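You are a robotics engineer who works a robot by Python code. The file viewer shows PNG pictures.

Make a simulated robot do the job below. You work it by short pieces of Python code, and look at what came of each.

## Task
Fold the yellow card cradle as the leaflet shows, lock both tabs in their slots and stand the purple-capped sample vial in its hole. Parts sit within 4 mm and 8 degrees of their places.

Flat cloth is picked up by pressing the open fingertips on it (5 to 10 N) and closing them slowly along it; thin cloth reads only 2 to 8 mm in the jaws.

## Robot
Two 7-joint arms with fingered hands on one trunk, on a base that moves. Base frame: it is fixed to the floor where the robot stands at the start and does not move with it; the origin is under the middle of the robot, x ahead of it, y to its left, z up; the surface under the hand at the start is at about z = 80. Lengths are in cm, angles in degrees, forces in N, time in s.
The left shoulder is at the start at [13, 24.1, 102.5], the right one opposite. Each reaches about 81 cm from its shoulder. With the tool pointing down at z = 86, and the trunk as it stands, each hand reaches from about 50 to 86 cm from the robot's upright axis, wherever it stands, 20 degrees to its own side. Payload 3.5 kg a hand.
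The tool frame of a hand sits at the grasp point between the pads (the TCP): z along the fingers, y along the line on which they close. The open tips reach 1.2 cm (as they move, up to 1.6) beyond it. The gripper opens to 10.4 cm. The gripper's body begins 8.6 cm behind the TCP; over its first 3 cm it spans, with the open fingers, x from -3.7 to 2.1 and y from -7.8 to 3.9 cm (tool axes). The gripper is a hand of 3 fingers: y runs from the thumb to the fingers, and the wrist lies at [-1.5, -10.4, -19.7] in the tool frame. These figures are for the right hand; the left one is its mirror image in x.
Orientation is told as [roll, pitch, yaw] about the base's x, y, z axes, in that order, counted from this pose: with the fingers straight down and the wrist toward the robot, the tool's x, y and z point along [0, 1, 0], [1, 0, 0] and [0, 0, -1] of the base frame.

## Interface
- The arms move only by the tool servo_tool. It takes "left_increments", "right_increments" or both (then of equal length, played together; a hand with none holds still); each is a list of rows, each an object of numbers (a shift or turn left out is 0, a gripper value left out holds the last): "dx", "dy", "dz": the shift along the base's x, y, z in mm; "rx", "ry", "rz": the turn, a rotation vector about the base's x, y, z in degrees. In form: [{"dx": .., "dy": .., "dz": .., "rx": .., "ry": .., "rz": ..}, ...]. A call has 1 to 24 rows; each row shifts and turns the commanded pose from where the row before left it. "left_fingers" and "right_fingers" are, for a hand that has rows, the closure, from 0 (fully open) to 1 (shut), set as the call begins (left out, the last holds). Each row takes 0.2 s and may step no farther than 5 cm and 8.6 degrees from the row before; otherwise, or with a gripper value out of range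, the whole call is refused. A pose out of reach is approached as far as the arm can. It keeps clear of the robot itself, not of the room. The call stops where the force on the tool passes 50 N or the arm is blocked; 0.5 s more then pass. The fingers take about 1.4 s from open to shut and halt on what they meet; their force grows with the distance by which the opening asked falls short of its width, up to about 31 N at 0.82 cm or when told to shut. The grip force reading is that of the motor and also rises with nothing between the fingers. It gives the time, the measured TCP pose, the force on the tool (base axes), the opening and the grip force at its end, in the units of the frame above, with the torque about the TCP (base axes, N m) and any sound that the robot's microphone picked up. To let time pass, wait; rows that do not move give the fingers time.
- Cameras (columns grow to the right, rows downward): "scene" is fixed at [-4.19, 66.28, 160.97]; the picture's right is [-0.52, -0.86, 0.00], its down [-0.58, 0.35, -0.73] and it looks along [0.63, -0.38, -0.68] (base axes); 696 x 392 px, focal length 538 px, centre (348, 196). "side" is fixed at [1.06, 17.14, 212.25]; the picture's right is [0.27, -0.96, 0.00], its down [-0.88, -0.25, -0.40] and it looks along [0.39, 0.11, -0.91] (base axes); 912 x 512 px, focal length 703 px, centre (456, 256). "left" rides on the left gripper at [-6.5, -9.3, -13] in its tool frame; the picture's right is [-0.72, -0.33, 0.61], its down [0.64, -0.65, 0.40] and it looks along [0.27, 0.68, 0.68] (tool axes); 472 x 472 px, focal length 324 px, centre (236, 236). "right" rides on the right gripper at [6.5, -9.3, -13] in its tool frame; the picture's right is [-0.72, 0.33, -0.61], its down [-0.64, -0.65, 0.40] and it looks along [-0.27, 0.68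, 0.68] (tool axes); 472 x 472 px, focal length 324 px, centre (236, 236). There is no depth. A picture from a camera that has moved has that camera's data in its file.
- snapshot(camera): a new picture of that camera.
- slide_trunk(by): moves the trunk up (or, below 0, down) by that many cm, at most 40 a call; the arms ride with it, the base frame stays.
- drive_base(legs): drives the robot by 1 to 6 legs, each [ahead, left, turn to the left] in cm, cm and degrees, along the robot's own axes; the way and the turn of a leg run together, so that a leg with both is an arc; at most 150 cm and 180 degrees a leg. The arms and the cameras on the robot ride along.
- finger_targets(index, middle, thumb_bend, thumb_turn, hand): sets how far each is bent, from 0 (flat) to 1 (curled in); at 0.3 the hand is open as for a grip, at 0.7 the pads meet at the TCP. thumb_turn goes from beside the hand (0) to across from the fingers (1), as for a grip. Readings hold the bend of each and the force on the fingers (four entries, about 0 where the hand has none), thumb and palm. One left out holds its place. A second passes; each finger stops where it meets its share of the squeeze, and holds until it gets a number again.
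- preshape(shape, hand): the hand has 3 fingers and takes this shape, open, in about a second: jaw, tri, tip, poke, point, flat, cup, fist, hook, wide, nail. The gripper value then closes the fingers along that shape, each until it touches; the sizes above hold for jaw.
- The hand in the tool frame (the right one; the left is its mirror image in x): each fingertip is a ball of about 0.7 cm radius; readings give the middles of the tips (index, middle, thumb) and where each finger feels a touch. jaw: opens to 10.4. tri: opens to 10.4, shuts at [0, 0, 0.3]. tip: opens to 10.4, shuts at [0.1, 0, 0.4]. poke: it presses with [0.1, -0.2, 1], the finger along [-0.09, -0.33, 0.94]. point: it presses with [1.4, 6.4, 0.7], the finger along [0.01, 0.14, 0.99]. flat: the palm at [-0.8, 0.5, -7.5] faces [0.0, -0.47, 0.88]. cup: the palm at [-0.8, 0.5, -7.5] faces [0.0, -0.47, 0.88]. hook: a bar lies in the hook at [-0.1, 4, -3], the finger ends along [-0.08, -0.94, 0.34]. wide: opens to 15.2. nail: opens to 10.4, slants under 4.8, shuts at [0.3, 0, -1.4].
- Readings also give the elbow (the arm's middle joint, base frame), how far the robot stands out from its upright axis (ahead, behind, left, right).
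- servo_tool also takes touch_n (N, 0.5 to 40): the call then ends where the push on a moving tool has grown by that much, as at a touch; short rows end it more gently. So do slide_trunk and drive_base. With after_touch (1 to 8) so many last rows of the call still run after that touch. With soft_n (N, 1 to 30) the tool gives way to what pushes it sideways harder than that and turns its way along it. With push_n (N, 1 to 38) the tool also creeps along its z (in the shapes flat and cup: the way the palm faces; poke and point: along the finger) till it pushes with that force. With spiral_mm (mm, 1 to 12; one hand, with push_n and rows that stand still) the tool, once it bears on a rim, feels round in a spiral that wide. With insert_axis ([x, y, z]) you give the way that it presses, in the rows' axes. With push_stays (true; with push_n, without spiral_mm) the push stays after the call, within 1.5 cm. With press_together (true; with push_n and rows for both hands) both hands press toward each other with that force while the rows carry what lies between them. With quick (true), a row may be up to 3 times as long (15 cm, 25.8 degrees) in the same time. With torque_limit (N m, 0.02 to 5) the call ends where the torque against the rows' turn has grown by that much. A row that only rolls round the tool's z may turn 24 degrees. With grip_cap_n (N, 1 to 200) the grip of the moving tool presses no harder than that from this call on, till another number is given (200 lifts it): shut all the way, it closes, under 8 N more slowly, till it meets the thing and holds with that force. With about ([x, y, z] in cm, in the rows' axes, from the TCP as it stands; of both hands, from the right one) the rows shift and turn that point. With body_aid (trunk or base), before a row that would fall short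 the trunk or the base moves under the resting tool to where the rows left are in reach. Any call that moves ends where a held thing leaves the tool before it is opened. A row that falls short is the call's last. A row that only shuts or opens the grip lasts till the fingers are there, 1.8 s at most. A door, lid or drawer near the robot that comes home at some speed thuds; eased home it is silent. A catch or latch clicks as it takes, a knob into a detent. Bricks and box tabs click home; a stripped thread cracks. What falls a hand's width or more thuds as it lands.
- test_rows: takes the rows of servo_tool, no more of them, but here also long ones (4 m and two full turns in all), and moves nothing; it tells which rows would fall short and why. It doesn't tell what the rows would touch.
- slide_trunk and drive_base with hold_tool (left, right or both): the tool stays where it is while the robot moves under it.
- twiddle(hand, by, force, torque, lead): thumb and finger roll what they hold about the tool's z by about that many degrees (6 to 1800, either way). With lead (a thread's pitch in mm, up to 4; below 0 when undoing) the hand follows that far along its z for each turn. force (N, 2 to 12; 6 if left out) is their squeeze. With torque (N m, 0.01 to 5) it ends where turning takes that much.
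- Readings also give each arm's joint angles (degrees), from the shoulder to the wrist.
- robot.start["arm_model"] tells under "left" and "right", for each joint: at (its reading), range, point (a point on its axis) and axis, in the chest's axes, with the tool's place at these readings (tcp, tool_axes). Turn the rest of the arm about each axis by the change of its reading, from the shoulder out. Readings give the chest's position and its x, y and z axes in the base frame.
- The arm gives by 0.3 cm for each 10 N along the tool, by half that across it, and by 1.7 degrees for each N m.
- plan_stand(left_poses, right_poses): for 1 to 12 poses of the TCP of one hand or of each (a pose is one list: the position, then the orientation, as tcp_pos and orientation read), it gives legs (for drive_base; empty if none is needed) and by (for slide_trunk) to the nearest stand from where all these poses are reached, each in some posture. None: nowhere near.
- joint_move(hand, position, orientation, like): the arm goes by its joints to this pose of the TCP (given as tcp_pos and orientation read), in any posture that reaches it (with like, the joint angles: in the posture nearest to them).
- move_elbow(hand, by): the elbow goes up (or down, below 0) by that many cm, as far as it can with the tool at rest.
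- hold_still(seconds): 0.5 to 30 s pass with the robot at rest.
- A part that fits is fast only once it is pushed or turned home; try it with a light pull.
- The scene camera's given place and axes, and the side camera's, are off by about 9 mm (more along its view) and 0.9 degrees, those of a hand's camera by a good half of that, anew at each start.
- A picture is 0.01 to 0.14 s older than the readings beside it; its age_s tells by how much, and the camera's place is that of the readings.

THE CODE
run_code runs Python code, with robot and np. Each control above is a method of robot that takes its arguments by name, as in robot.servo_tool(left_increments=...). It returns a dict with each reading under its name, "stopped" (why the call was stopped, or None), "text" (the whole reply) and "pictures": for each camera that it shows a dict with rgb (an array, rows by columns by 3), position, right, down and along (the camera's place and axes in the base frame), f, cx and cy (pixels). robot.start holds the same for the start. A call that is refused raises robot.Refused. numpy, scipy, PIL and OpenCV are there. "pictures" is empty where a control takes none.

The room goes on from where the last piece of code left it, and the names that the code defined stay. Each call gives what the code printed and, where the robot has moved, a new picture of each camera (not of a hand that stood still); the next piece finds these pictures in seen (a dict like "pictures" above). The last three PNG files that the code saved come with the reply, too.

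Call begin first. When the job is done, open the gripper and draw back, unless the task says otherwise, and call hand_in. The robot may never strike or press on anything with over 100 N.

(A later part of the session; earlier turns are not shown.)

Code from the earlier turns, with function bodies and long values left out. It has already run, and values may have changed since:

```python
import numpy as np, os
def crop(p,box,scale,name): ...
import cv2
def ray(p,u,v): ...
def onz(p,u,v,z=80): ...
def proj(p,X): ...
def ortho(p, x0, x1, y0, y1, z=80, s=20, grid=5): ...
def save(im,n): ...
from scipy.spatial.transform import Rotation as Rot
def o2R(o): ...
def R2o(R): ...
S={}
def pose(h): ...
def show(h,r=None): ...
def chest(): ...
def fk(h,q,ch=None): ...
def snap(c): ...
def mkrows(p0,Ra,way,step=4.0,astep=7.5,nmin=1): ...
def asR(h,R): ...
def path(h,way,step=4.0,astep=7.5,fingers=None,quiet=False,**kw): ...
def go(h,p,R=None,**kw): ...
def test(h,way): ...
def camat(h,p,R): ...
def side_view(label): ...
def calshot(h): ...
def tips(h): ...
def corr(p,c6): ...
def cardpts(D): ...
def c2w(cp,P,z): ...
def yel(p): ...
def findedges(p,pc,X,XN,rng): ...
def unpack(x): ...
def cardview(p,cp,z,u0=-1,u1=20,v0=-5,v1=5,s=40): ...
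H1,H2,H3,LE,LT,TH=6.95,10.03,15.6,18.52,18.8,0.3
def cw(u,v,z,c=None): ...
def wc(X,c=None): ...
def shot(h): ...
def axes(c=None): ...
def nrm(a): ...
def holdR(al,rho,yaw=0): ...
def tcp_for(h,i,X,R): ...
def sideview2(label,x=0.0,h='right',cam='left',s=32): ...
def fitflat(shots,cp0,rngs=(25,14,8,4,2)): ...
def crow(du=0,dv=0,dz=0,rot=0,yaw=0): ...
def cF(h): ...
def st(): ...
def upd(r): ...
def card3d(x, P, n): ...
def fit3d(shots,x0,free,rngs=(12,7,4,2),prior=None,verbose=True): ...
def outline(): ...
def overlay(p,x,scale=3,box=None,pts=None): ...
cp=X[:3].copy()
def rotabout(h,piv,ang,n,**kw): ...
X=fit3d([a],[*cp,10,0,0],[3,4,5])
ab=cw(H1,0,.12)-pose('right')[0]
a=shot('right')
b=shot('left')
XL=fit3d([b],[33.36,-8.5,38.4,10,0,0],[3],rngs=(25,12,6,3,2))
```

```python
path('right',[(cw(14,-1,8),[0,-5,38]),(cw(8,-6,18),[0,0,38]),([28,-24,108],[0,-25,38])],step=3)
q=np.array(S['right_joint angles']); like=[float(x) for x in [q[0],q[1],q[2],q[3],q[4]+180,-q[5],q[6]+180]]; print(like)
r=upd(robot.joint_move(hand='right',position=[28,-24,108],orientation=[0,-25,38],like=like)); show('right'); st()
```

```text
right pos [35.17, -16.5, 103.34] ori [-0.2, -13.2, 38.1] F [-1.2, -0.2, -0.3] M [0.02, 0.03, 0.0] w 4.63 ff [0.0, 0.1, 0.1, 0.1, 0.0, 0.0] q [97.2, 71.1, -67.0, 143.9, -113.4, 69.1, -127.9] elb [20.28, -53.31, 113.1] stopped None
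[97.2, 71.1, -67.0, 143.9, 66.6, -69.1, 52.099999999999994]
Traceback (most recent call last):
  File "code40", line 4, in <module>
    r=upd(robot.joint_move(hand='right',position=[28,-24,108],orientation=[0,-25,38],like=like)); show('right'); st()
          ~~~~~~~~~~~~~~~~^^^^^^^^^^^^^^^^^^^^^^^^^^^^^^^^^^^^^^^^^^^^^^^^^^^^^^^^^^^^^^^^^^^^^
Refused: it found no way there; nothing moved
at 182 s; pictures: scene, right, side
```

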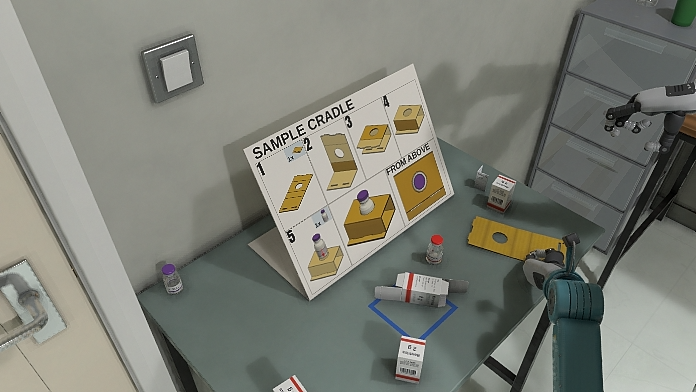

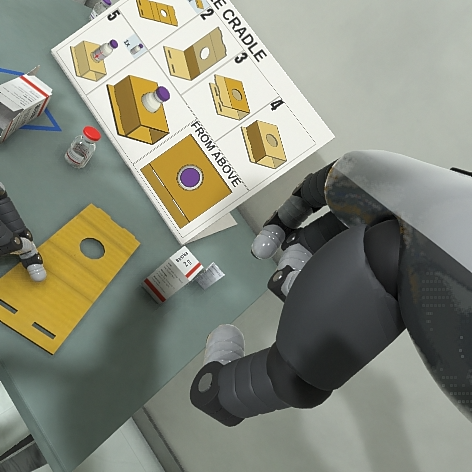

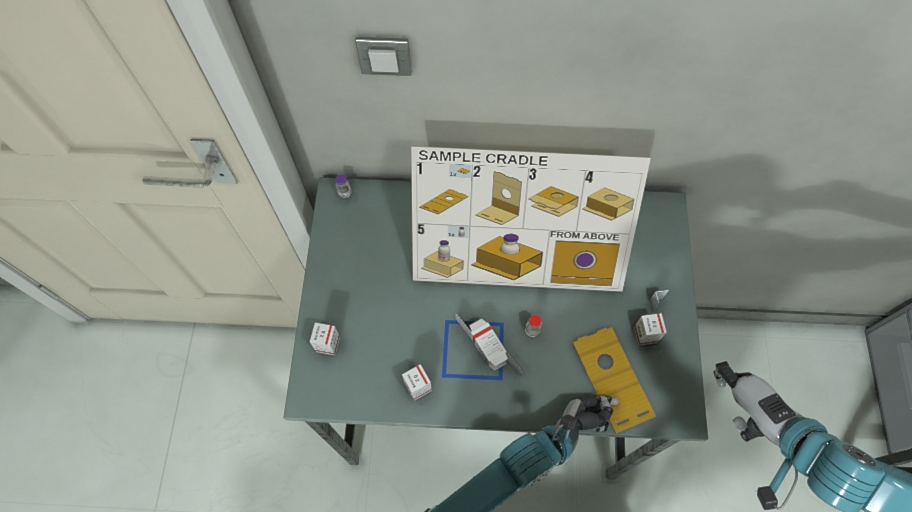

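```python
q0=np.array(S['right_joint angles'])
Q=[q0,np.array([100,62,-72,128,-113,35,-128.]),np.array([100,62,-72,128,-100,8,-115.]),np.array([100,62,-72,128,-20,-3,-35.]),np.array([100,62,-72,128,55,-12,40.]),np.array([100,55,-85,125,62,-50,48.])]
for qa,qb in zip(Q[:-1],Q[1:]):
    for t in(.5,1):
        q=qa+(qb-qa)*t; p,R,pts,axs=fk('right',q); print(q,p,R2o(R),'cam',p+R@[6.5,-9.3,-13],'wrist',pts[5],'elb',pts[3])
```

```text
[  98.6    66.55  -69.5   135.95 -113.2    52.05 -127.95] [ 37.35 -10.16 107.07] [ 10.98 -23.39  41.77] cam [ 24.24 -16.64 116.22] wrist [ 28.04 -25.5  120.42] elb [ 22.22 -51.96 113.42]
[ 100.   62.  -72.  128. -113.   35. -128.] [ 39.16  -5.17 111.94] [ 21.52 -34.47  43.17] cam [ 26.71 -15.09 118.61] wrist [ 31.43 -24.25 120.69] elb [ 23.97 -50.28 113.62]
[ 100.    62.   -72.   128.  -106.5   21.5 -121.5] [ 35.73  -2.73 116.38] [ 42.38 -37.77  37.7 ] cam [ 25.56 -15.59 121.74] wrist [ 31.43 -24.25 120.69] elb [ 23.97 -50.28 113.62]
[ 100.   62.  -72.  128. -100.    8. -115.] [ 32.85  -1.95 121.65] [ 64.52 -38.64  30.74] cam [ 25.02 -17.   124.8 ] wrist [ 31.43 -24.25 120.7 ] elb [ 23.97 -50.28 113.62]
[100.   62.  -72.  128.  -60.    2.5 -75. ] [ 32.75  -3.22 128.2 ] [121.29  18.99  36.75] cam [ 34.05 -20.32 130.09] wrist [ 31.44 -24.25 120.7 ] elb [ 23.97 -50.28 113.62]
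[100.  62. -72. 128. -20.  -3. -35.] [ 38.77  -4.78 128.92] [-150.62   32.61  101.27] cam [ 41.12 -20.28 121.7 ] wrist [ 31.44 -24.25 120.7 ] elb [ 23.97 -50.28 113.62]
[100.   62.  -72.  128.   17.5  -7.5   2.5] [ 41.11  -4.26 123.39] [-93.49 -16.62 127.15] cam [ 35.2  -17.3  113.75] wrist [ 31.44 -24.25 120.69] elb [ 23.97 -50.28 113.62]
[100.  62. -72. 128.  55. -12.  40.] [ 37.33  -2.73 119.05] [ -7.35 -57.92  77.34] cam [ 26.09 -15.75 117.58] wrist [ 31.44 -24.25 120.69] elb [ 23.97 -50.28 113.62]
[100.   58.5 -78.5 126.5  58.5 -31.   44. ] [ 40.11  -3.34 108.57] [  6.49 -36.93  56.86] cam [ 27.38 -13.71 113.9 ] wrist [ 32.28 -22.15 117.83] elb [ 25.27 -48.86 113.27]
[100.  55. -85. 125.  62. -50.  48.] [40.15 -6.69 98.57] [  6.97 -14.19  46.62] cam [ 28.1  -12.33 109.57] wrist [ 32.75 -20.17 114.82] elb [ 26.45 -47.38 112.92]
at 182 s; pictures: none, as the robot has not moved
```

```python
for q in Q[1:]:
    p,R,pts,axs=fk('right',q)
    try:
        r=upd(robot.joint_move(hand='right',position=[float(x) for x in p],orientation=[float(x) for x in R2o(R)],like=[float(x) for x in q])); show('right')
    except robot.Refused as e:
        print('refused',q,e); break
st()
```

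```text
right pos [39.14, -5.22, 112.0] ori [21.4, -34.5, 43.3] F [0.3, 0.1, -0.1] M [-0.01, 0.04, 0.01] w 4.63 ff [0.2, 0.0, 0.0, 0.0, 0.0, 0.0] q [97.2, 61.1, -68.6, 127.8, -113.0, 36.7, -128.9] elb [24.24, -50.04, 112.96] stopped None
right pos [32.72, -1.98, 121.7] ori [64.3, -38.6, 30.9] F [-0.4, 0.1, 0.8] M [0.02, 0.01, 0.03] w 4.63 ff [0.0, 0.1, 0.1, 0.0, 0.0, 0.0] q [97.8, 61.2, -69.0, 127.9, -99.9, 9.7, -115.6] elb [24.08, -50.02, 112.84] stopped None
right pos [38.75, -4.66, 128.73] ori [-150.5, 32.4, 101.6] F [0.2, 0.7, 0.2] M [-0.01, 0.01, 0.01] w 4.63 ff [0.1, 0.0, 0.1, 0.0, 0.1, 0.0] q [99.4, 61.7, -71.8, 127.9, -24.3, -3.0, -30.9] elb [23.91, -50.36, 113.38] stopped None
right pos [37.45, -2.74, 118.81] ori [-6.6, -57.9, 76.8] F [-0.7, 0.0, -0.1] M [0.0, 0.03, -0.01] w 4.63 ff [0.1, 0.0, 0.0, 0.0, 0.1, 0.0] q [99.6, 61.7, -71.9, 127.8, 55.1, -12.0, 40.0] elb [24.07, -50.4, 113.29] stopped None
right pos [40.22, -6.75, 98.3] ori [7.3, -14.3, 46.5] F [0.0, -0.2, 0.0] M [0.01, 0.04, -0.02] w 4.63 ff [0.0, 0.0, 0.1, 0.0, 0.0, 0.1] q [97.3, 54.8, -82.4, 124.9, 61.3, -50.9, 47.5] elb [26.42, -47.34, 111.8] stopped None
l tips [5.6  1.78 1.21] [2.06 8.24 5.55] [5.37 4.52 3.75] F [0.01 0.5  7.7 ] ff [8.1, 0.0] 0.0 touch [[0.16, 6.11, 0.84], None, None]
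r tips [ 8.91 -2.89 20.48] [ 5.12 -4.92 22.59] [ 3.11 -3.78 18.98] F [-0.12 -0.16  0.  ] ff [0.0, 0.0] 0.0 touch None
at 190 s; pictures: scene, right, side
```

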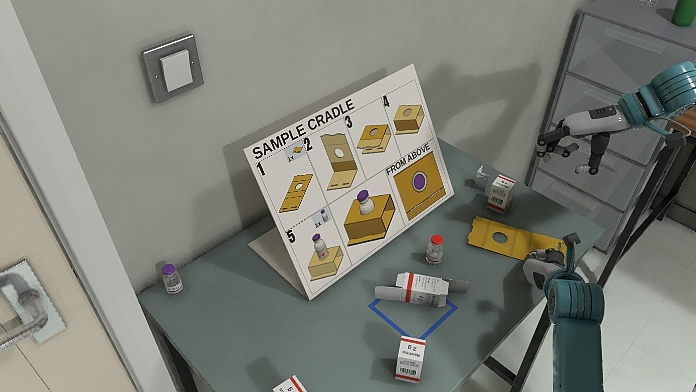

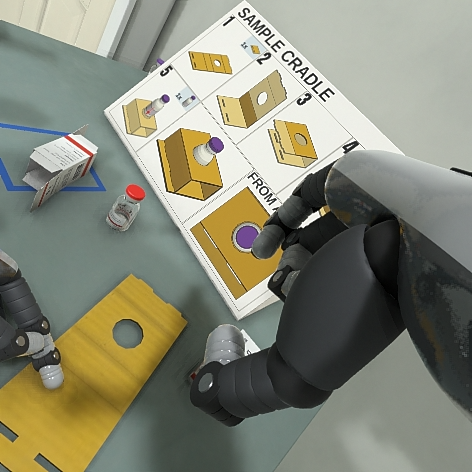

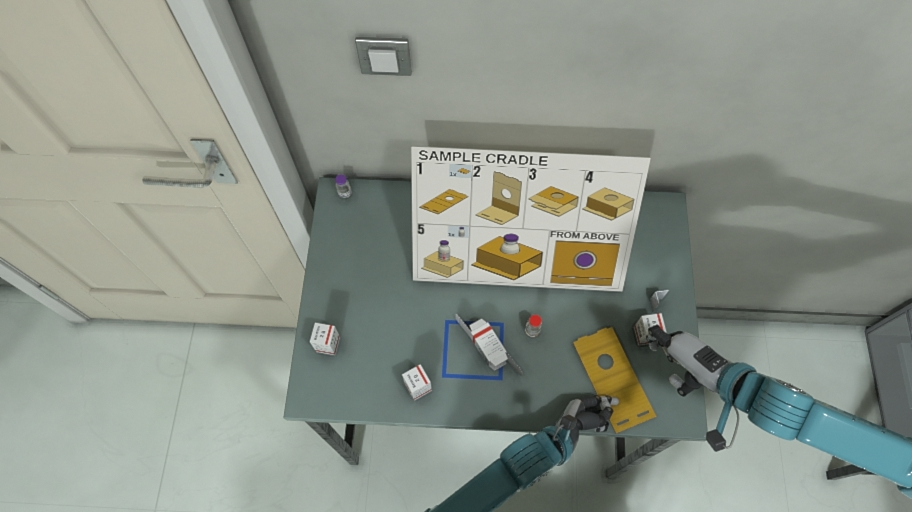

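```python
a=shot('right'); X=fit3d([a],[*cp,2,0,0],[0,1,2,3]); cp=X[:3].copy(); eu,ev,ez=axes()
upd(robot.servo_tool(left_increments=[crow(dz=.3)]*4+[{}]))
RH=holdR(25,15,yaw=-3)
go('left',tcp_for('left',0,cw(5.4,2.4,2.3),RH),RH,step=1,astep=4,quiet=True); st(); print(S['left_fingertips'])
pl,Rl=pose('left')
for n,t in dict(mcp=[-.5,-4.4,-5.1],thenar=[-.5,-4,-9],cam=[-6.5,-9.3,-13],midknuckle=[1.1,3.1,-3],palm=[2.8,2,-9],wrist=[1.5,-10.4,-19.7]).items(): print(n,wc(pl+Rl@t))
a=shot('right'); save(overlay(a,X),'a.png')
```

```text
fit3d [33.46 -8.05 37.86  2.68  0.    0.  ] 0.11 80
l tips [5.5  2.46 2.35] [1.04 9.   6.47] [4.27 4.92 5.44] F [-0.82 -0.25 -0.8 ] ff [0.1, 0.0] 0.0 touch None
r tips [ 8.75 -2.73 20.56] [ 4.95 -4.75 22.67] [ 2.95 -3.6  19.05] F [ 0.01  0.5  -0.5 ] ff [0.1, 0.0] 0.0 touch None
[[0.02, 6.17, 0.11], [0.98, -1.07, -5.01], [-1.0, 3.21, -2.6]]
mcp [-1.5   9.16  9.08]
thenar [ 0.47 12.27 10.42]
cam [-1.11 13.86 19.09]
midknuckle [3.84 6.35 3.9 ]
palm [ 4.97 12.43  5.26]
wrist [-1.18 23.72 15.49]
at 193 s; pictures: scene, left, side, a.png
```

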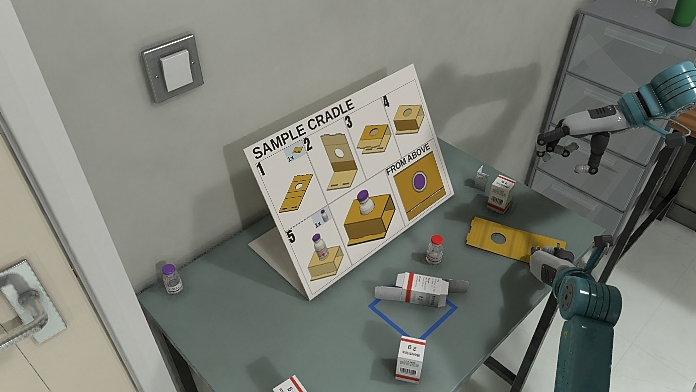

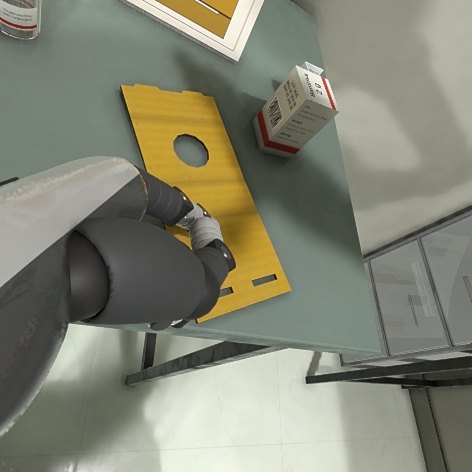

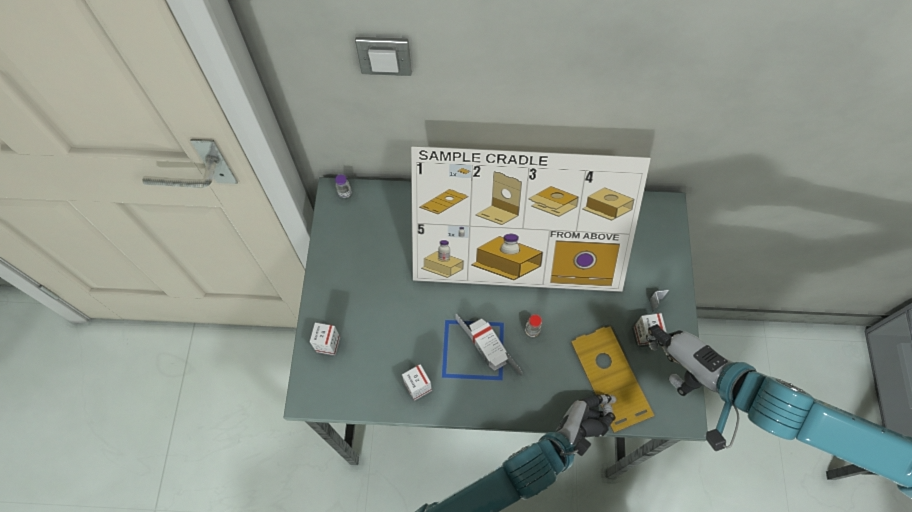

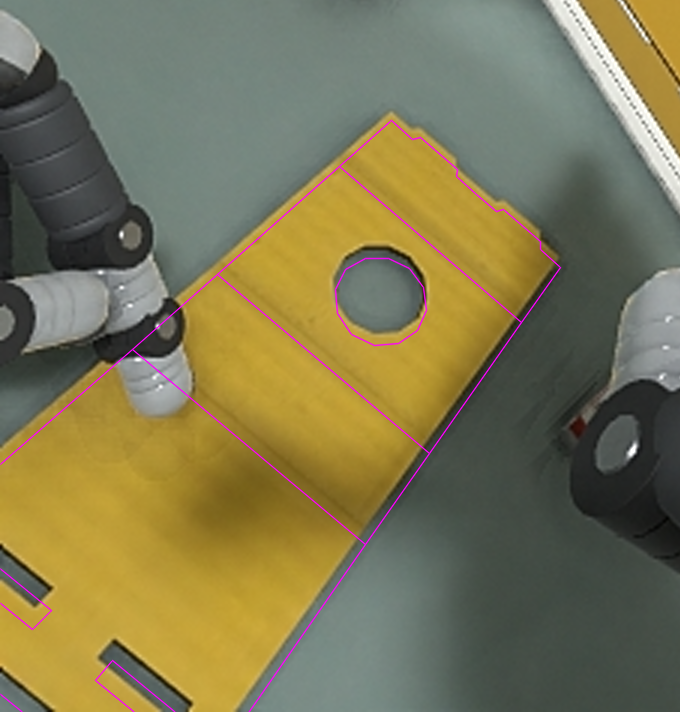

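```python
X=fit3d([a],[*cp,2,0,0],[0,1,2,3]); cp=X[:3].copy(); eu,ev,ez=axes()
go('left',tcp_for('left',0,cw(5.4,2.4,1.8),RH),RH,step=1,quiet=True)
upd(robot.servo_tool(left_increments=[dict(dz=-0.8)]*16,touch_n=2.5)); st()
upd(robot.servo_tool(left_increments=[{}]*8,push_n=6,push_stays=True,insert_axis=[0,0,-1])); st(); print(S['left_fingertips'])
RN=o2R([0,0,cp[2]])
go('right',cw(11,-3,12),RN,quiet=True)
a=shot('right'); X=fit3d([a],[*cp,2,0,0],[0,1,2,3]); cp=X[:3].copy(); eu,ev,ez=axes(); save(overlay(a,X),'a.png')
RN=Rot.from_rotvec(-ev*np.radians(X[3])).as_matrix()@o2R([0,0,cp[2]])
mid=(np.array(S['right_fingertips'][0])+S['right_fingertips'][2])/2; print(S['right_width'])
path('right',[(cw(16.4,0,7)-RN@mid,RN),(cw(16.4,0,2.2)-RN@mid,RN)],step=1.5,quiet=True); st()
```

```text
fit3d [33.51 -7.66 37.7   2.5   0.    0.  ] 0.12 82
l tips [5.5  2.53 1.08] [0.96 9.08 5.14] [4.21 5.02 4.14] F [ 0.81 -0.75  1.2 ] ff [1.6, 0.0] 0.1 touch [[0.41, 6.79, 0.48], None, None]
r tips [ 8.48 -2.99 20.55] [ 4.68 -5.01 22.66] [ 2.68 -3.87 19.04] F [ 0.14  0.02 -0.4 ] ff [0.0, 0.0] 0.1 touch None
stopped in row 14 (left hand): the force on the tool changed by as much as was asked; the commanded pose now lies on the row's line, as far along as the tool got
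l tips [5.39 2.49 1.16] [0.91 9.2  4.97] [4.14 5.12 4.  ] F [-0.63  2.13  5.7 ] ff [5.8, 0.0] 0.0 touch [[0.36, 6.71, 0.46], None, None]
r tips [ 8.46 -2.97 20.56] [ 4.67 -4.99 22.67] [ 2.66 -3.84 19.05] F [ 1.46  0.26 -0.6 ] ff [0.0, 0.1] 0.0 touch None
[[-0.24, 6.1, 0.17], [0.98, -1.07, -5.01], [-1.0, 3.21, -2.6]]
fit3d [33.48 -7.65 37.75  2.85  0.    0.  ] 0.12 66
4.63
l tips [5.46 2.52 1.05] [0.9  9.18 4.95] [4.13 5.09 3.98] F [-0.1  0.2  4.9] ff [5.3, 0.0] 0.0 touch [[0.35, 6.8, 0.5], None, None]
r tips [19.71 -0.08  2.24] [16.14 -1.1   5.27] [13.66 -0.06  1.93] F [ 0.03 -0.78  0.4 ] ff [0.0, 0.2] 0.0 touch None
at 202 s; pictures: scene, right, left, side, a.png
```

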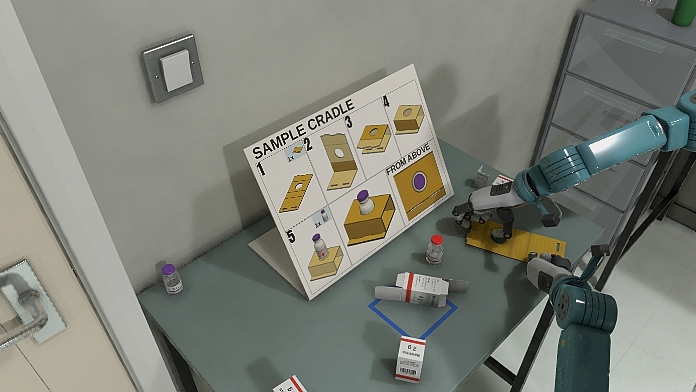

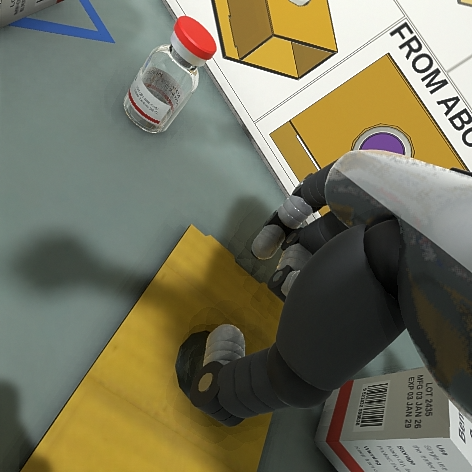

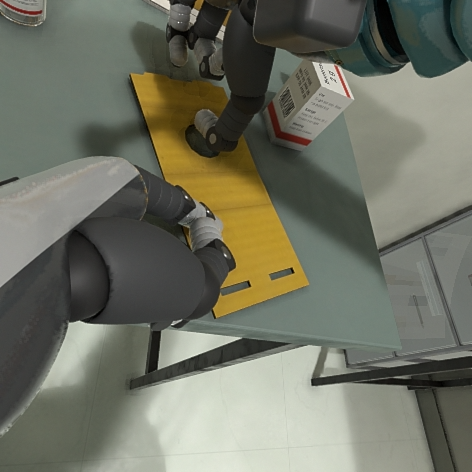

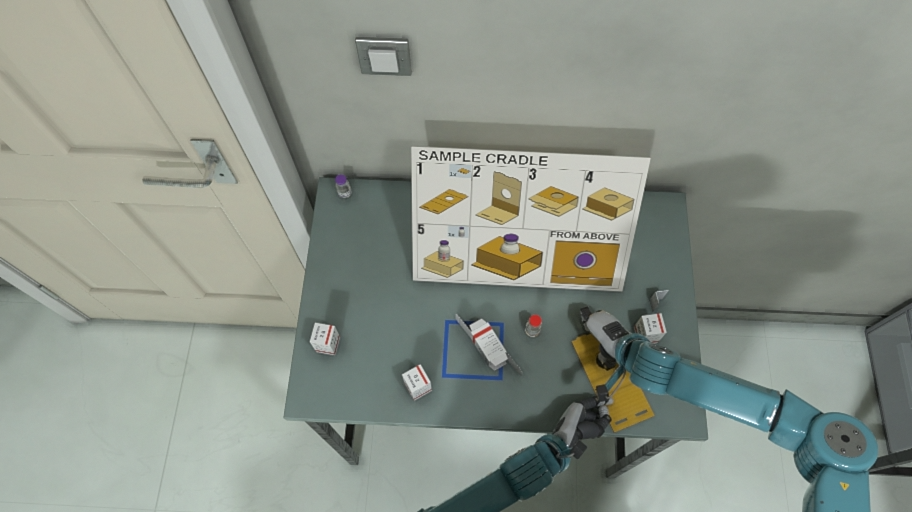

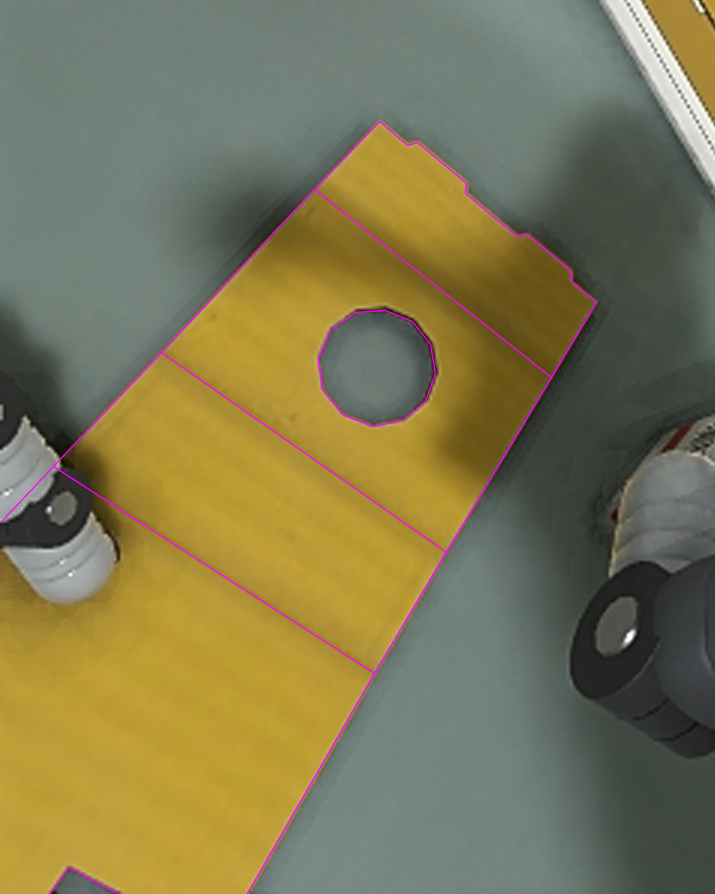

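```python
go('right',cw(16.38,0,1.5)-RN@mid,RN,step=1,quiet=True); st()
T=wc(tips('right')); dzz=T[2][2]-0.85
upd(robot.servo_tool(right_increments=[crow(dz=-dzz/8)]*8,touch_n=2.5)); st()
upd(robot.servo_tool(right_increments=[{}]*9,right_fingers=1.0,grip_cap_n=6)); st(); print(S['right_width'],S['right_grip_force'],S['right_fingertips'])
if 3.2<S['right_width']<4.3:
    rotabout('right',cw(H1,0,.12),-17,14); st(); print(S['right_width'],S['right_grip_force'],S['right_joint angles'],S['right_orientation'])
    ab=cw(H1,0,.12)-pose('right')[0]
    print(robot.test_rows(right_increments=[crow(rot=-2.5)]*10,about=[float(x) for x in ab])['text'])
b=shot('left'); save(cv2.resize(b['rgb'],None,fx=2,fy=2),'b.png')
```

```text
l tips [5.46 2.5  1.05] [0.9  9.16 4.95] [4.13 5.08 3.98] F [0.02 1.5  5.7 ] ff [5.2, 0.0] 0.0 touch [[0.33, 6.79, 0.44], None, None]
r tips [19.49 -0.05  1.61] [15.92 -1.07  4.64] [13.44 -0.03  1.3 ] F [-0.82  0.25 -0.3 ] ff [0.0, 0.0] 0.0 touch None
l tips [5.46 2.5  1.05] [0.9  9.16 4.95] [4.13 5.08 3.98] F [0.89 0.83 5.4 ] ff [5.2, 0.0] 0.0 touch [[0.29, 6.79, 0.52], None, None]
r tips [19.21  0.02  1.32] [15.64 -1.01  4.35] [13.16  0.03  1.01] F [-0.4  -0.19 -1.  ] ff [0.0, 0.0] 0.1 touch None
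l tips [5.44 2.5  1.01] [0.94 9.16 4.86] [4.17 5.07 3.89] F [0.31 2.04 4.8 ] ff [5.4, 0.0] 0.0 touch [[0.38, 6.69, 0.51], None, None]
r tips [18.73  0.01  1.18] [15.81 -0.91  5.57] [13.58 -0.01  1.05] F [ 2.53 -0.82  0.1 ] ff [6.2, 0.0] 5.4 touch [[-0.26, 2.2, -0.79], None, [0.6, -2.1, -0.83]]
3.69 6.2 [[0.09, 2.55, -1.36], [-0.81, -0.15, -5.9], [0.1, -2.6, -1.49]]
l tips [5.24 2.49 1.03] [0.95 9.18 4.84] [4.18 5.09 3.87] F [-0.44  1.23  5.7 ] ff [5.8, 0.1] 0.0 touch [[0.39, 6.54, 0.52], None, None]
r tips [17.94  0.06  4.57] [13.77 -0.89  7.87] [12.79  0.07  2.87] F [ 1.54 -1.44 -1.5 ] ff [5.7, 0.0] 6.7 touch [[-0.3, 2.12, -0.75], None, [0.57, -2.17, -0.78]]
3.69 6.0 [78.1, 30.8, -90.9, 102.6, 14.3, -51.2, 71.8] [0.1, -20.0, 38.0]
every row is in reach
right fingertips at the last pose, as now bent (base frame): [[45.3, 1.6, 88.8], [41.9, -2.3, 90.0], [42.3, -0.7, 85.1]]
at 211 s; pictures: scene, right, side, b.png
```

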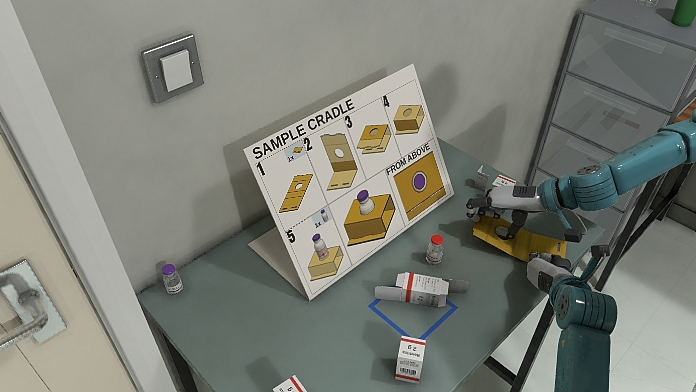

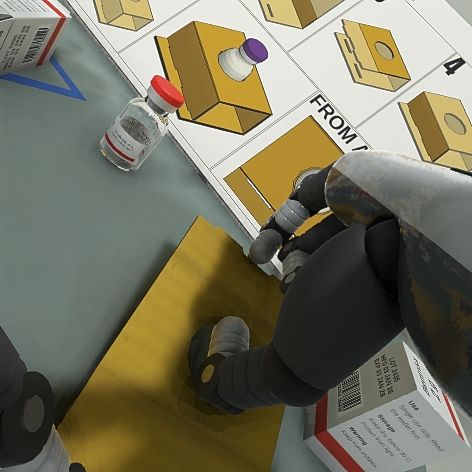

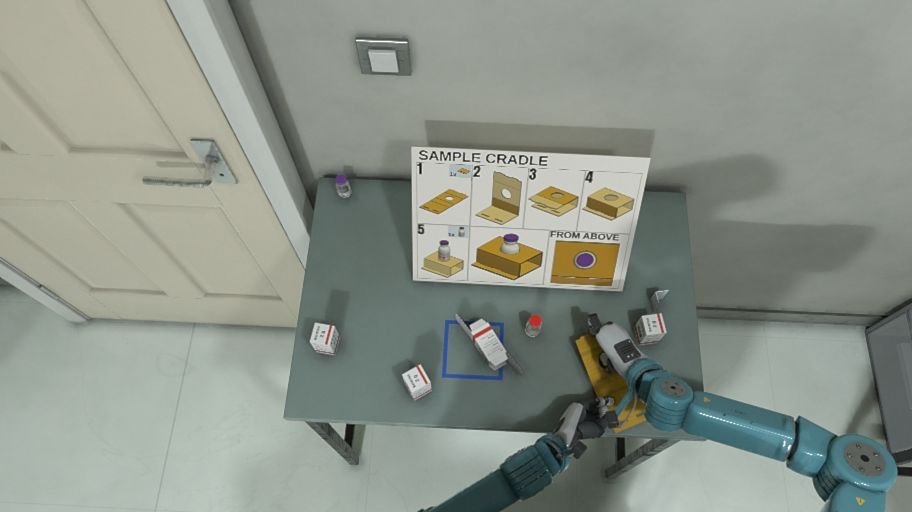

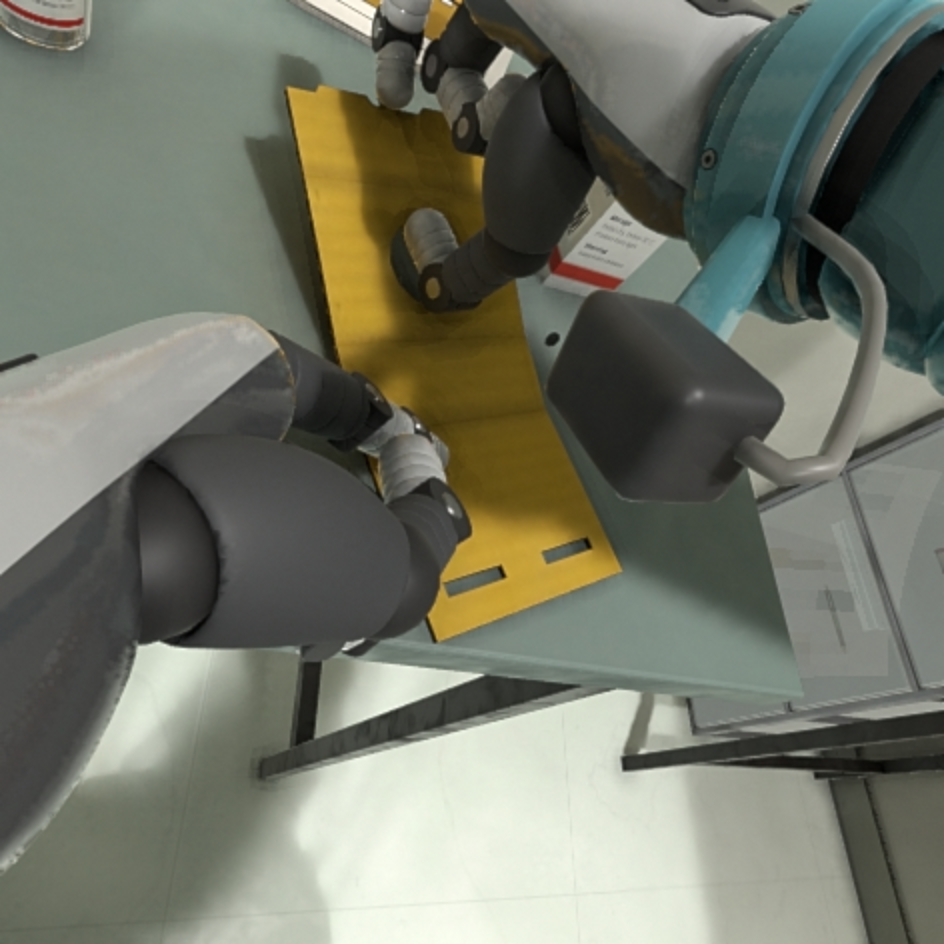

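```python
upd(robot.hold_still(seconds=2)); st(); print(S['right_moment'])
upd(robot.servo_tool(right_increments=[crow(du=.08)]))
rotabout('right',cw(H1-.1,0,.12),-12,12,touch_n=4); st(); print(S['right_width'],S['right_grip_force'],S['right_joint angles'],S['right_orientation'])
upd(robot.hold_still(seconds=2)); st(); print(S['right_moment'])
b=shot('left'); save(cv2.resize(b['rgb'],None,fx=2,fy=2),'b.png')
```

```text
l tips [5.24 2.49 1.03] [0.95 9.18 4.84] [4.18 5.09 3.87] F [0.18 1.38 6.5 ] ff [5.9, 0.0] 0.0 touch [[0.32, 6.56, 0.59], None, None]
r tips [17.96  0.17  4.61] [13.79 -0.77  7.91] [12.82  0.17  2.9 ] F [ 1.04 -2.58 -0.5 ] ff [5.6, 0.1] 7.9 touch [[-0.3, 2.07, -0.75], None, [0.59, -2.17, -0.84]]
[-0.02, -0.06, 0.15]
l tips [5.24 2.49 1.03] [0.95 9.18 4.84] [4.18 5.09 3.87] F [-0.47  2.01  5.4 ] ff [5.8, 0.0] 0.0 touch [[0.31, 6.72, 0.54], None, None]
r tips [16.92  0.04  6.73] [12.26 -0.92  9.11] [12.42  0.19  3.99] F [-1.72 -1.07 -2.  ] ff [4.8, 0.0] 8.1 touch [[-0.21, 2.01, -0.82], None, [0.76, -2.21, -0.81]]
3.64 5.9 [70.3, 34.5, -86.8, 108.3, -5.5, -50.4, 79.4] [0.2, -31.8, 37.5]
l tips [5.24 2.49 1.03] [0.95 9.18 4.84] [4.18 5.09 3.87] F [-0.89  0.81  5.6 ] ff [5.7, 0.0] 0.0 touch [[0.33, 6.72, 0.64], None, None]
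r tips [16.86  0.07  6.59] [12.24 -0.92  9.1 ] [12.35  0.07  4.04] F [-0.65 -0.51 -1.7 ] ff [5.2, 0.0] 7.1 touch [[-0.23, 2.11, -0.79], None, [0.78, -2.29, -0.76]]
[-0.02, -0.08, 0.04]
at 218 s; pictures: scene, right, side, b.png
```

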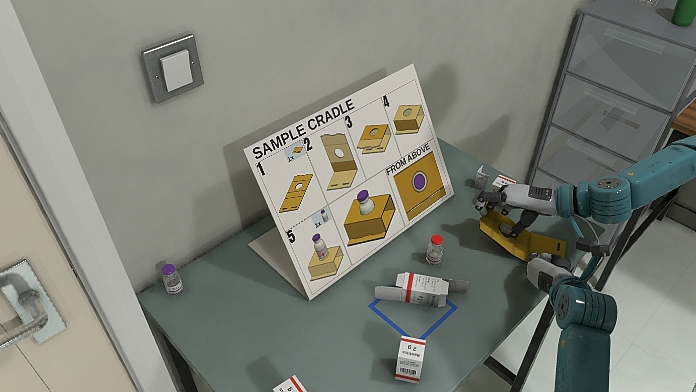

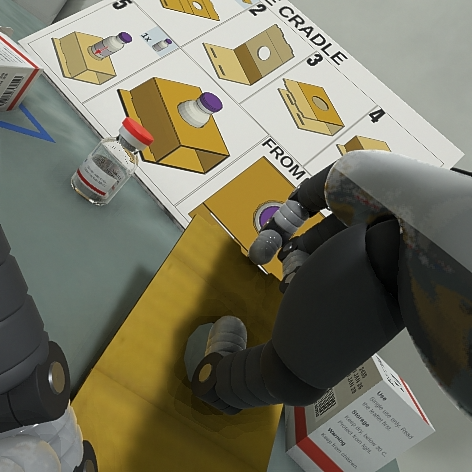

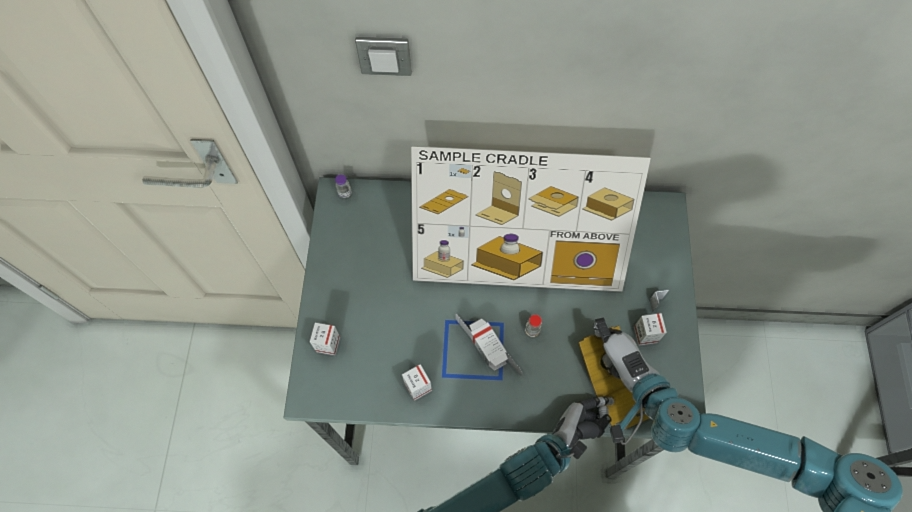

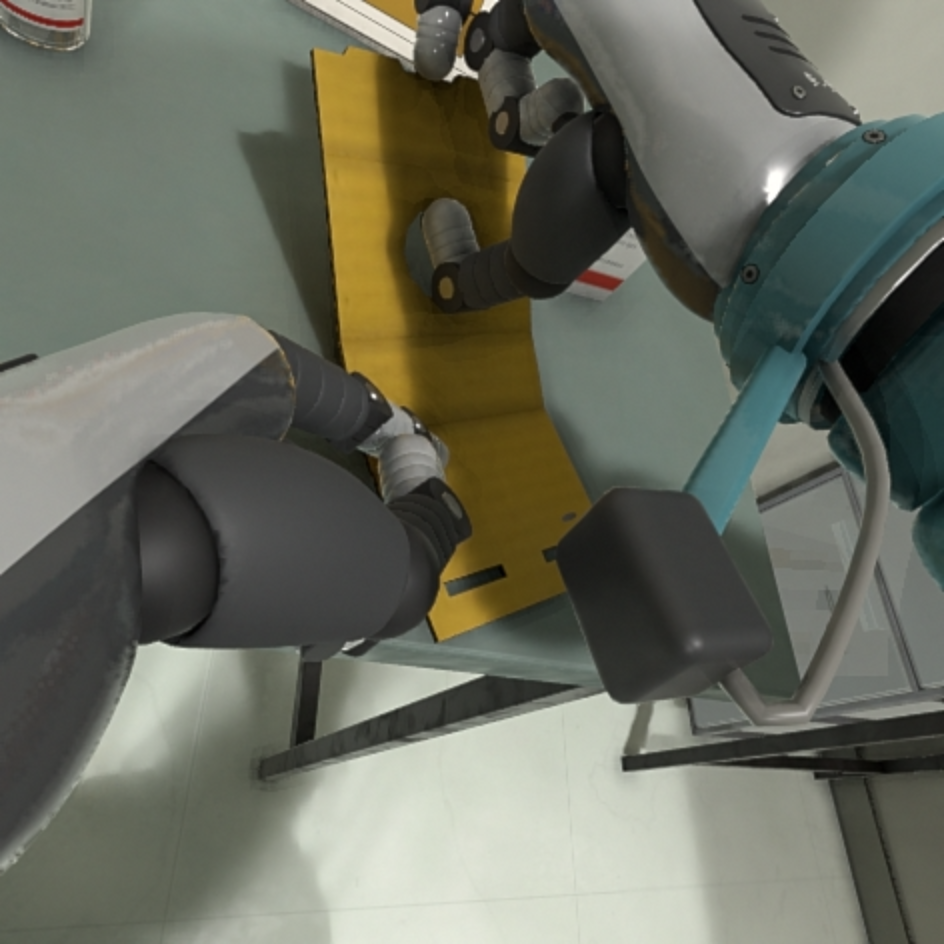

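```python
rotabout('right',cw(H1-.1,0,.12),-5,6,touch_n=3); st(); print(S['right_orientation'])
upd(robot.hold_still(seconds=1))
upd(robot.servo_tool(right_increments=[{}]*3,right_fingers=0.55,grip_cap_n=200)); st()
upd(robot.servo_tool(right_increments=[crow(du=-.1,dv=-.4,dz=1)]*4)); 
go('right',cw(11,-3,13),o2R([0,-5,cp[2]+8]),quiet=True); st()
a=shot('right'); X=fit3d([a],[*cp,17,0,0],[0,1,2,3],rngs=(25,12,6,3,2)); fit3d([a],X,[0,1,2,3,4,5]); save(overlay(a,X),'a.png')
```

```text
l tips [5.25 2.48 1.03] [0.96 9.16 4.84] [4.18 5.07 3.87] F [-1.2   1.06  6.6 ] ff [5.5, 0.0] 0.0 touch [[0.29, 6.68, 0.55], None, None]
r tips [16.23  0.09  7.37] [11.41 -0.92  9.45] [11.97  0.09  4.42] F [-0.69 -0.73 -1.8 ] ff [5.3, 0.0] 7.1 touch [[-0.19, 2.05, -0.76], None, [0.68, -2.25, -0.81]]
[0.3, -37.0, 37.9]
l tips [5.25 2.48 1.03] [0.95 9.16 4.83] [4.18 5.08 3.87] F [-0.74  0.19  5.2 ] ff [5.5, 0.0] 0.0 touch [[0.28, 6.7, 0.61], None, None]
r tips [16.7   0.02  7.85] [11.82 -0.95  8.42] [11.82 -0.04  3.99] F [-0.35  0.53  0.6 ] ff [0.1, 0.0] 0.0 touch None
l tips [5.32 2.51 0.99] [0.95 9.16 4.82] [4.17 5.07 3.86] F [-0.52  0.15  5.4 ] ff [5.4, 0.1] 0.0 touch [[0.18, 6.66, 0.61], None, None]
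r tips [13.93 -2.65 14.9 ] [10.3  -4.04 17.83] [ 7.81 -3.54 14.2 ] F [0. 0. 0.] ff [0.0, 0.0] 0.0 touch None
fit3d [33.51 -7.96 39.04 10.36  0.    0.  ] 0.11 63
fit3d [33.53 -7.94 39.01  7.28  5.72 -4.77] 0.11 63
at 224 s; pictures: scene, right, side, a.png
```

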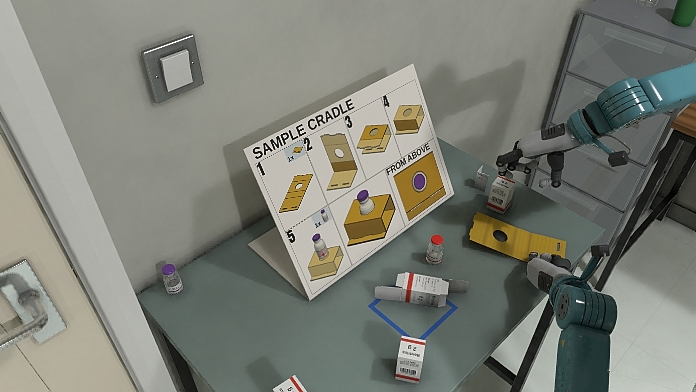

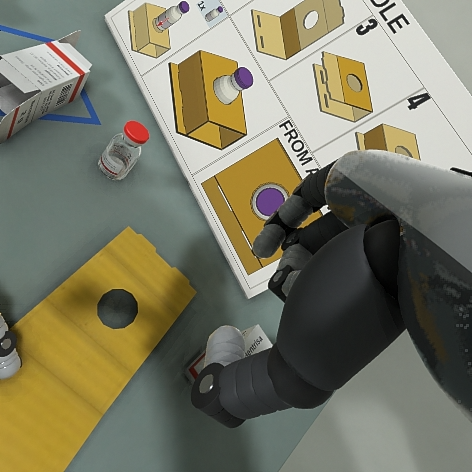

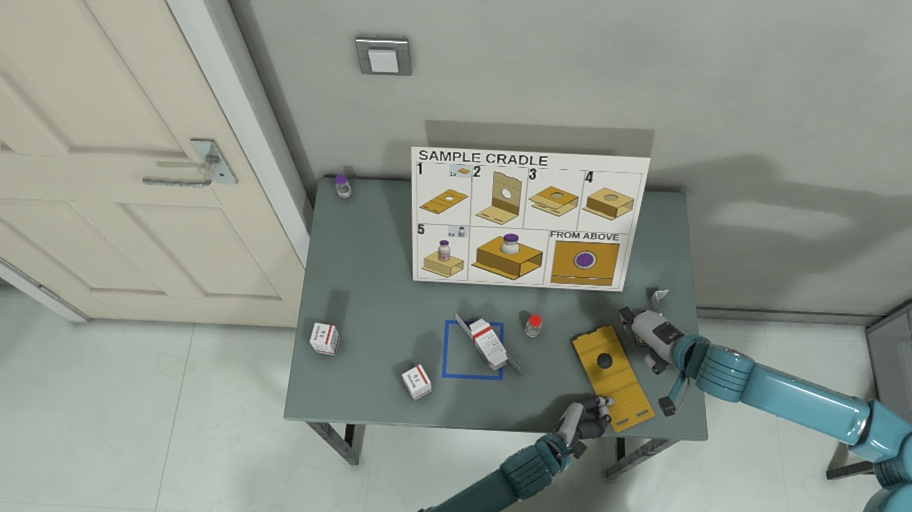

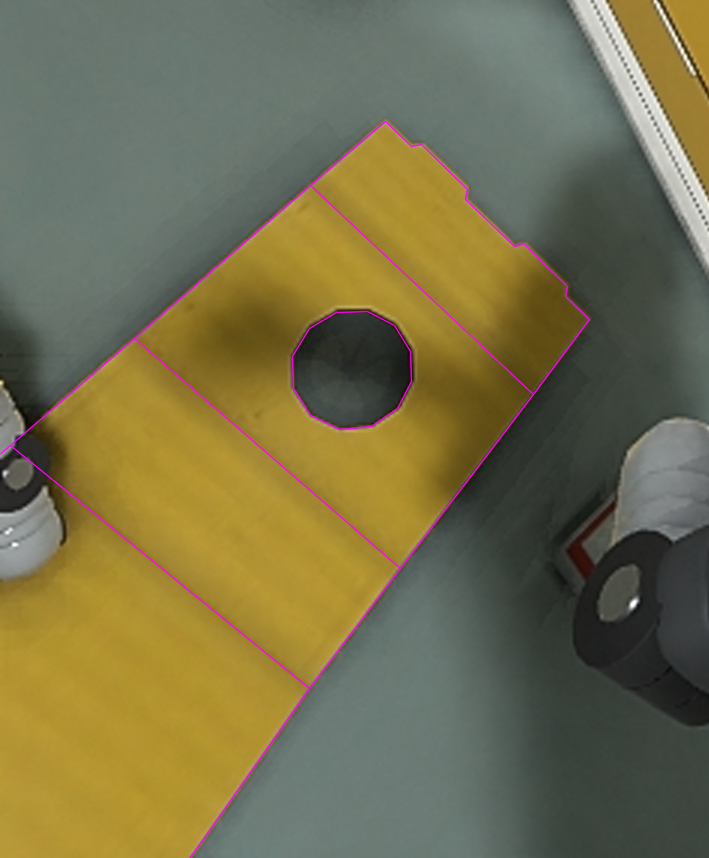

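```python
cp=X[:3].copy(); eu,ev,ez=axes()
upd(robot.preshape(shape='hook',hand='right'))
upd(robot.finger_targets(index=0.77,middle=0.77,thumb_bend=1.0,thumb_turn=0.25,hand='right')); upd(robot.hold_still(seconds=0.6)); print(S['right_fingertips'])
RS=o2R([0,0,cp[2]+8])
def tipto(u,v,z,R=None,i=0,h='right'):
    R=RS if R is None else R
    return (tcp_for(h,i,cw(u,v,z),R),R)
path('right',[tipto(17,1,11),tipto(20.1,1.8,6),tipto(20.1,1.8,1.6)],step=2,quiet=True); st(); print('vial',wc([46.3,15.3,80]))
path('right',[tipto(20.0,1.8,1.05)],step=.5,quiet=True); st()
upd(robot.servo_tool(right_increments=[crow(du=-.2)]*13,touch_n=2.5)); st()
a=shot('right'); b=shot('left')
save(np.hstack([cv2.resize(a['rgb'][170:420,110:340],None,fx=3,fy=3),cv2.resize(b['rgb'][0:250,100:330],None,fx=3,fy=3)]),'a.png')
```

```text
[[0.46, -0.86, -0.83], [-1.0, -0.59, -0.9], [3.63, 4.04, -4.61]]
l tips [5.55 2.64 1.02] [1.34 9.4  4.83] [4.48 5.24 3.86] F [-0.77  1.27  5.6 ] ff [5.5, 0.0] 0.0 touch [[0.23, 6.66, 0.6], None, None]
r tips [20.15  1.84  1.41] [20.63  0.44  1.48] [24.36  5.73  5.12] F [-0.33 -0.25  0.2 ] ff [0.0, 0.0] 0.0 touch None
vial [24.58 10.02  0.  ]
l tips [5.54 2.65 1.01] [1.34 9.4  4.82] [4.47 5.24 3.85] F [-0.98  0.54  5.9 ] ff [5.6, 0.0] 0.0 touch [[0.19, 6.72, 0.6], None, None]
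r tips [20.    1.72  1.02] [20.46  0.31  1.09] [24.36  5.57  4.77] F [-0.53 -0.34 -0.3 ] ff [0.1, 0.1] 0.1 touch None
l tips [5.54 2.63 1.01] [1.35 9.39 4.82] [4.47 5.23 3.85] F [-0.55  1.22  5.3 ] ff [5.8, 0.0] 0.0 touch [[0.25, 6.72, 0.65], None, None]
r tips [17.28  1.86  1.1 ] [17.74  0.45  1.18] [21.65  5.71  4.84] F [-0.08 -0.58  0.6 ] ff [0.0, 0.0] 0.1 touch None
at 234 s; pictures: scene, right, side, a.png
```

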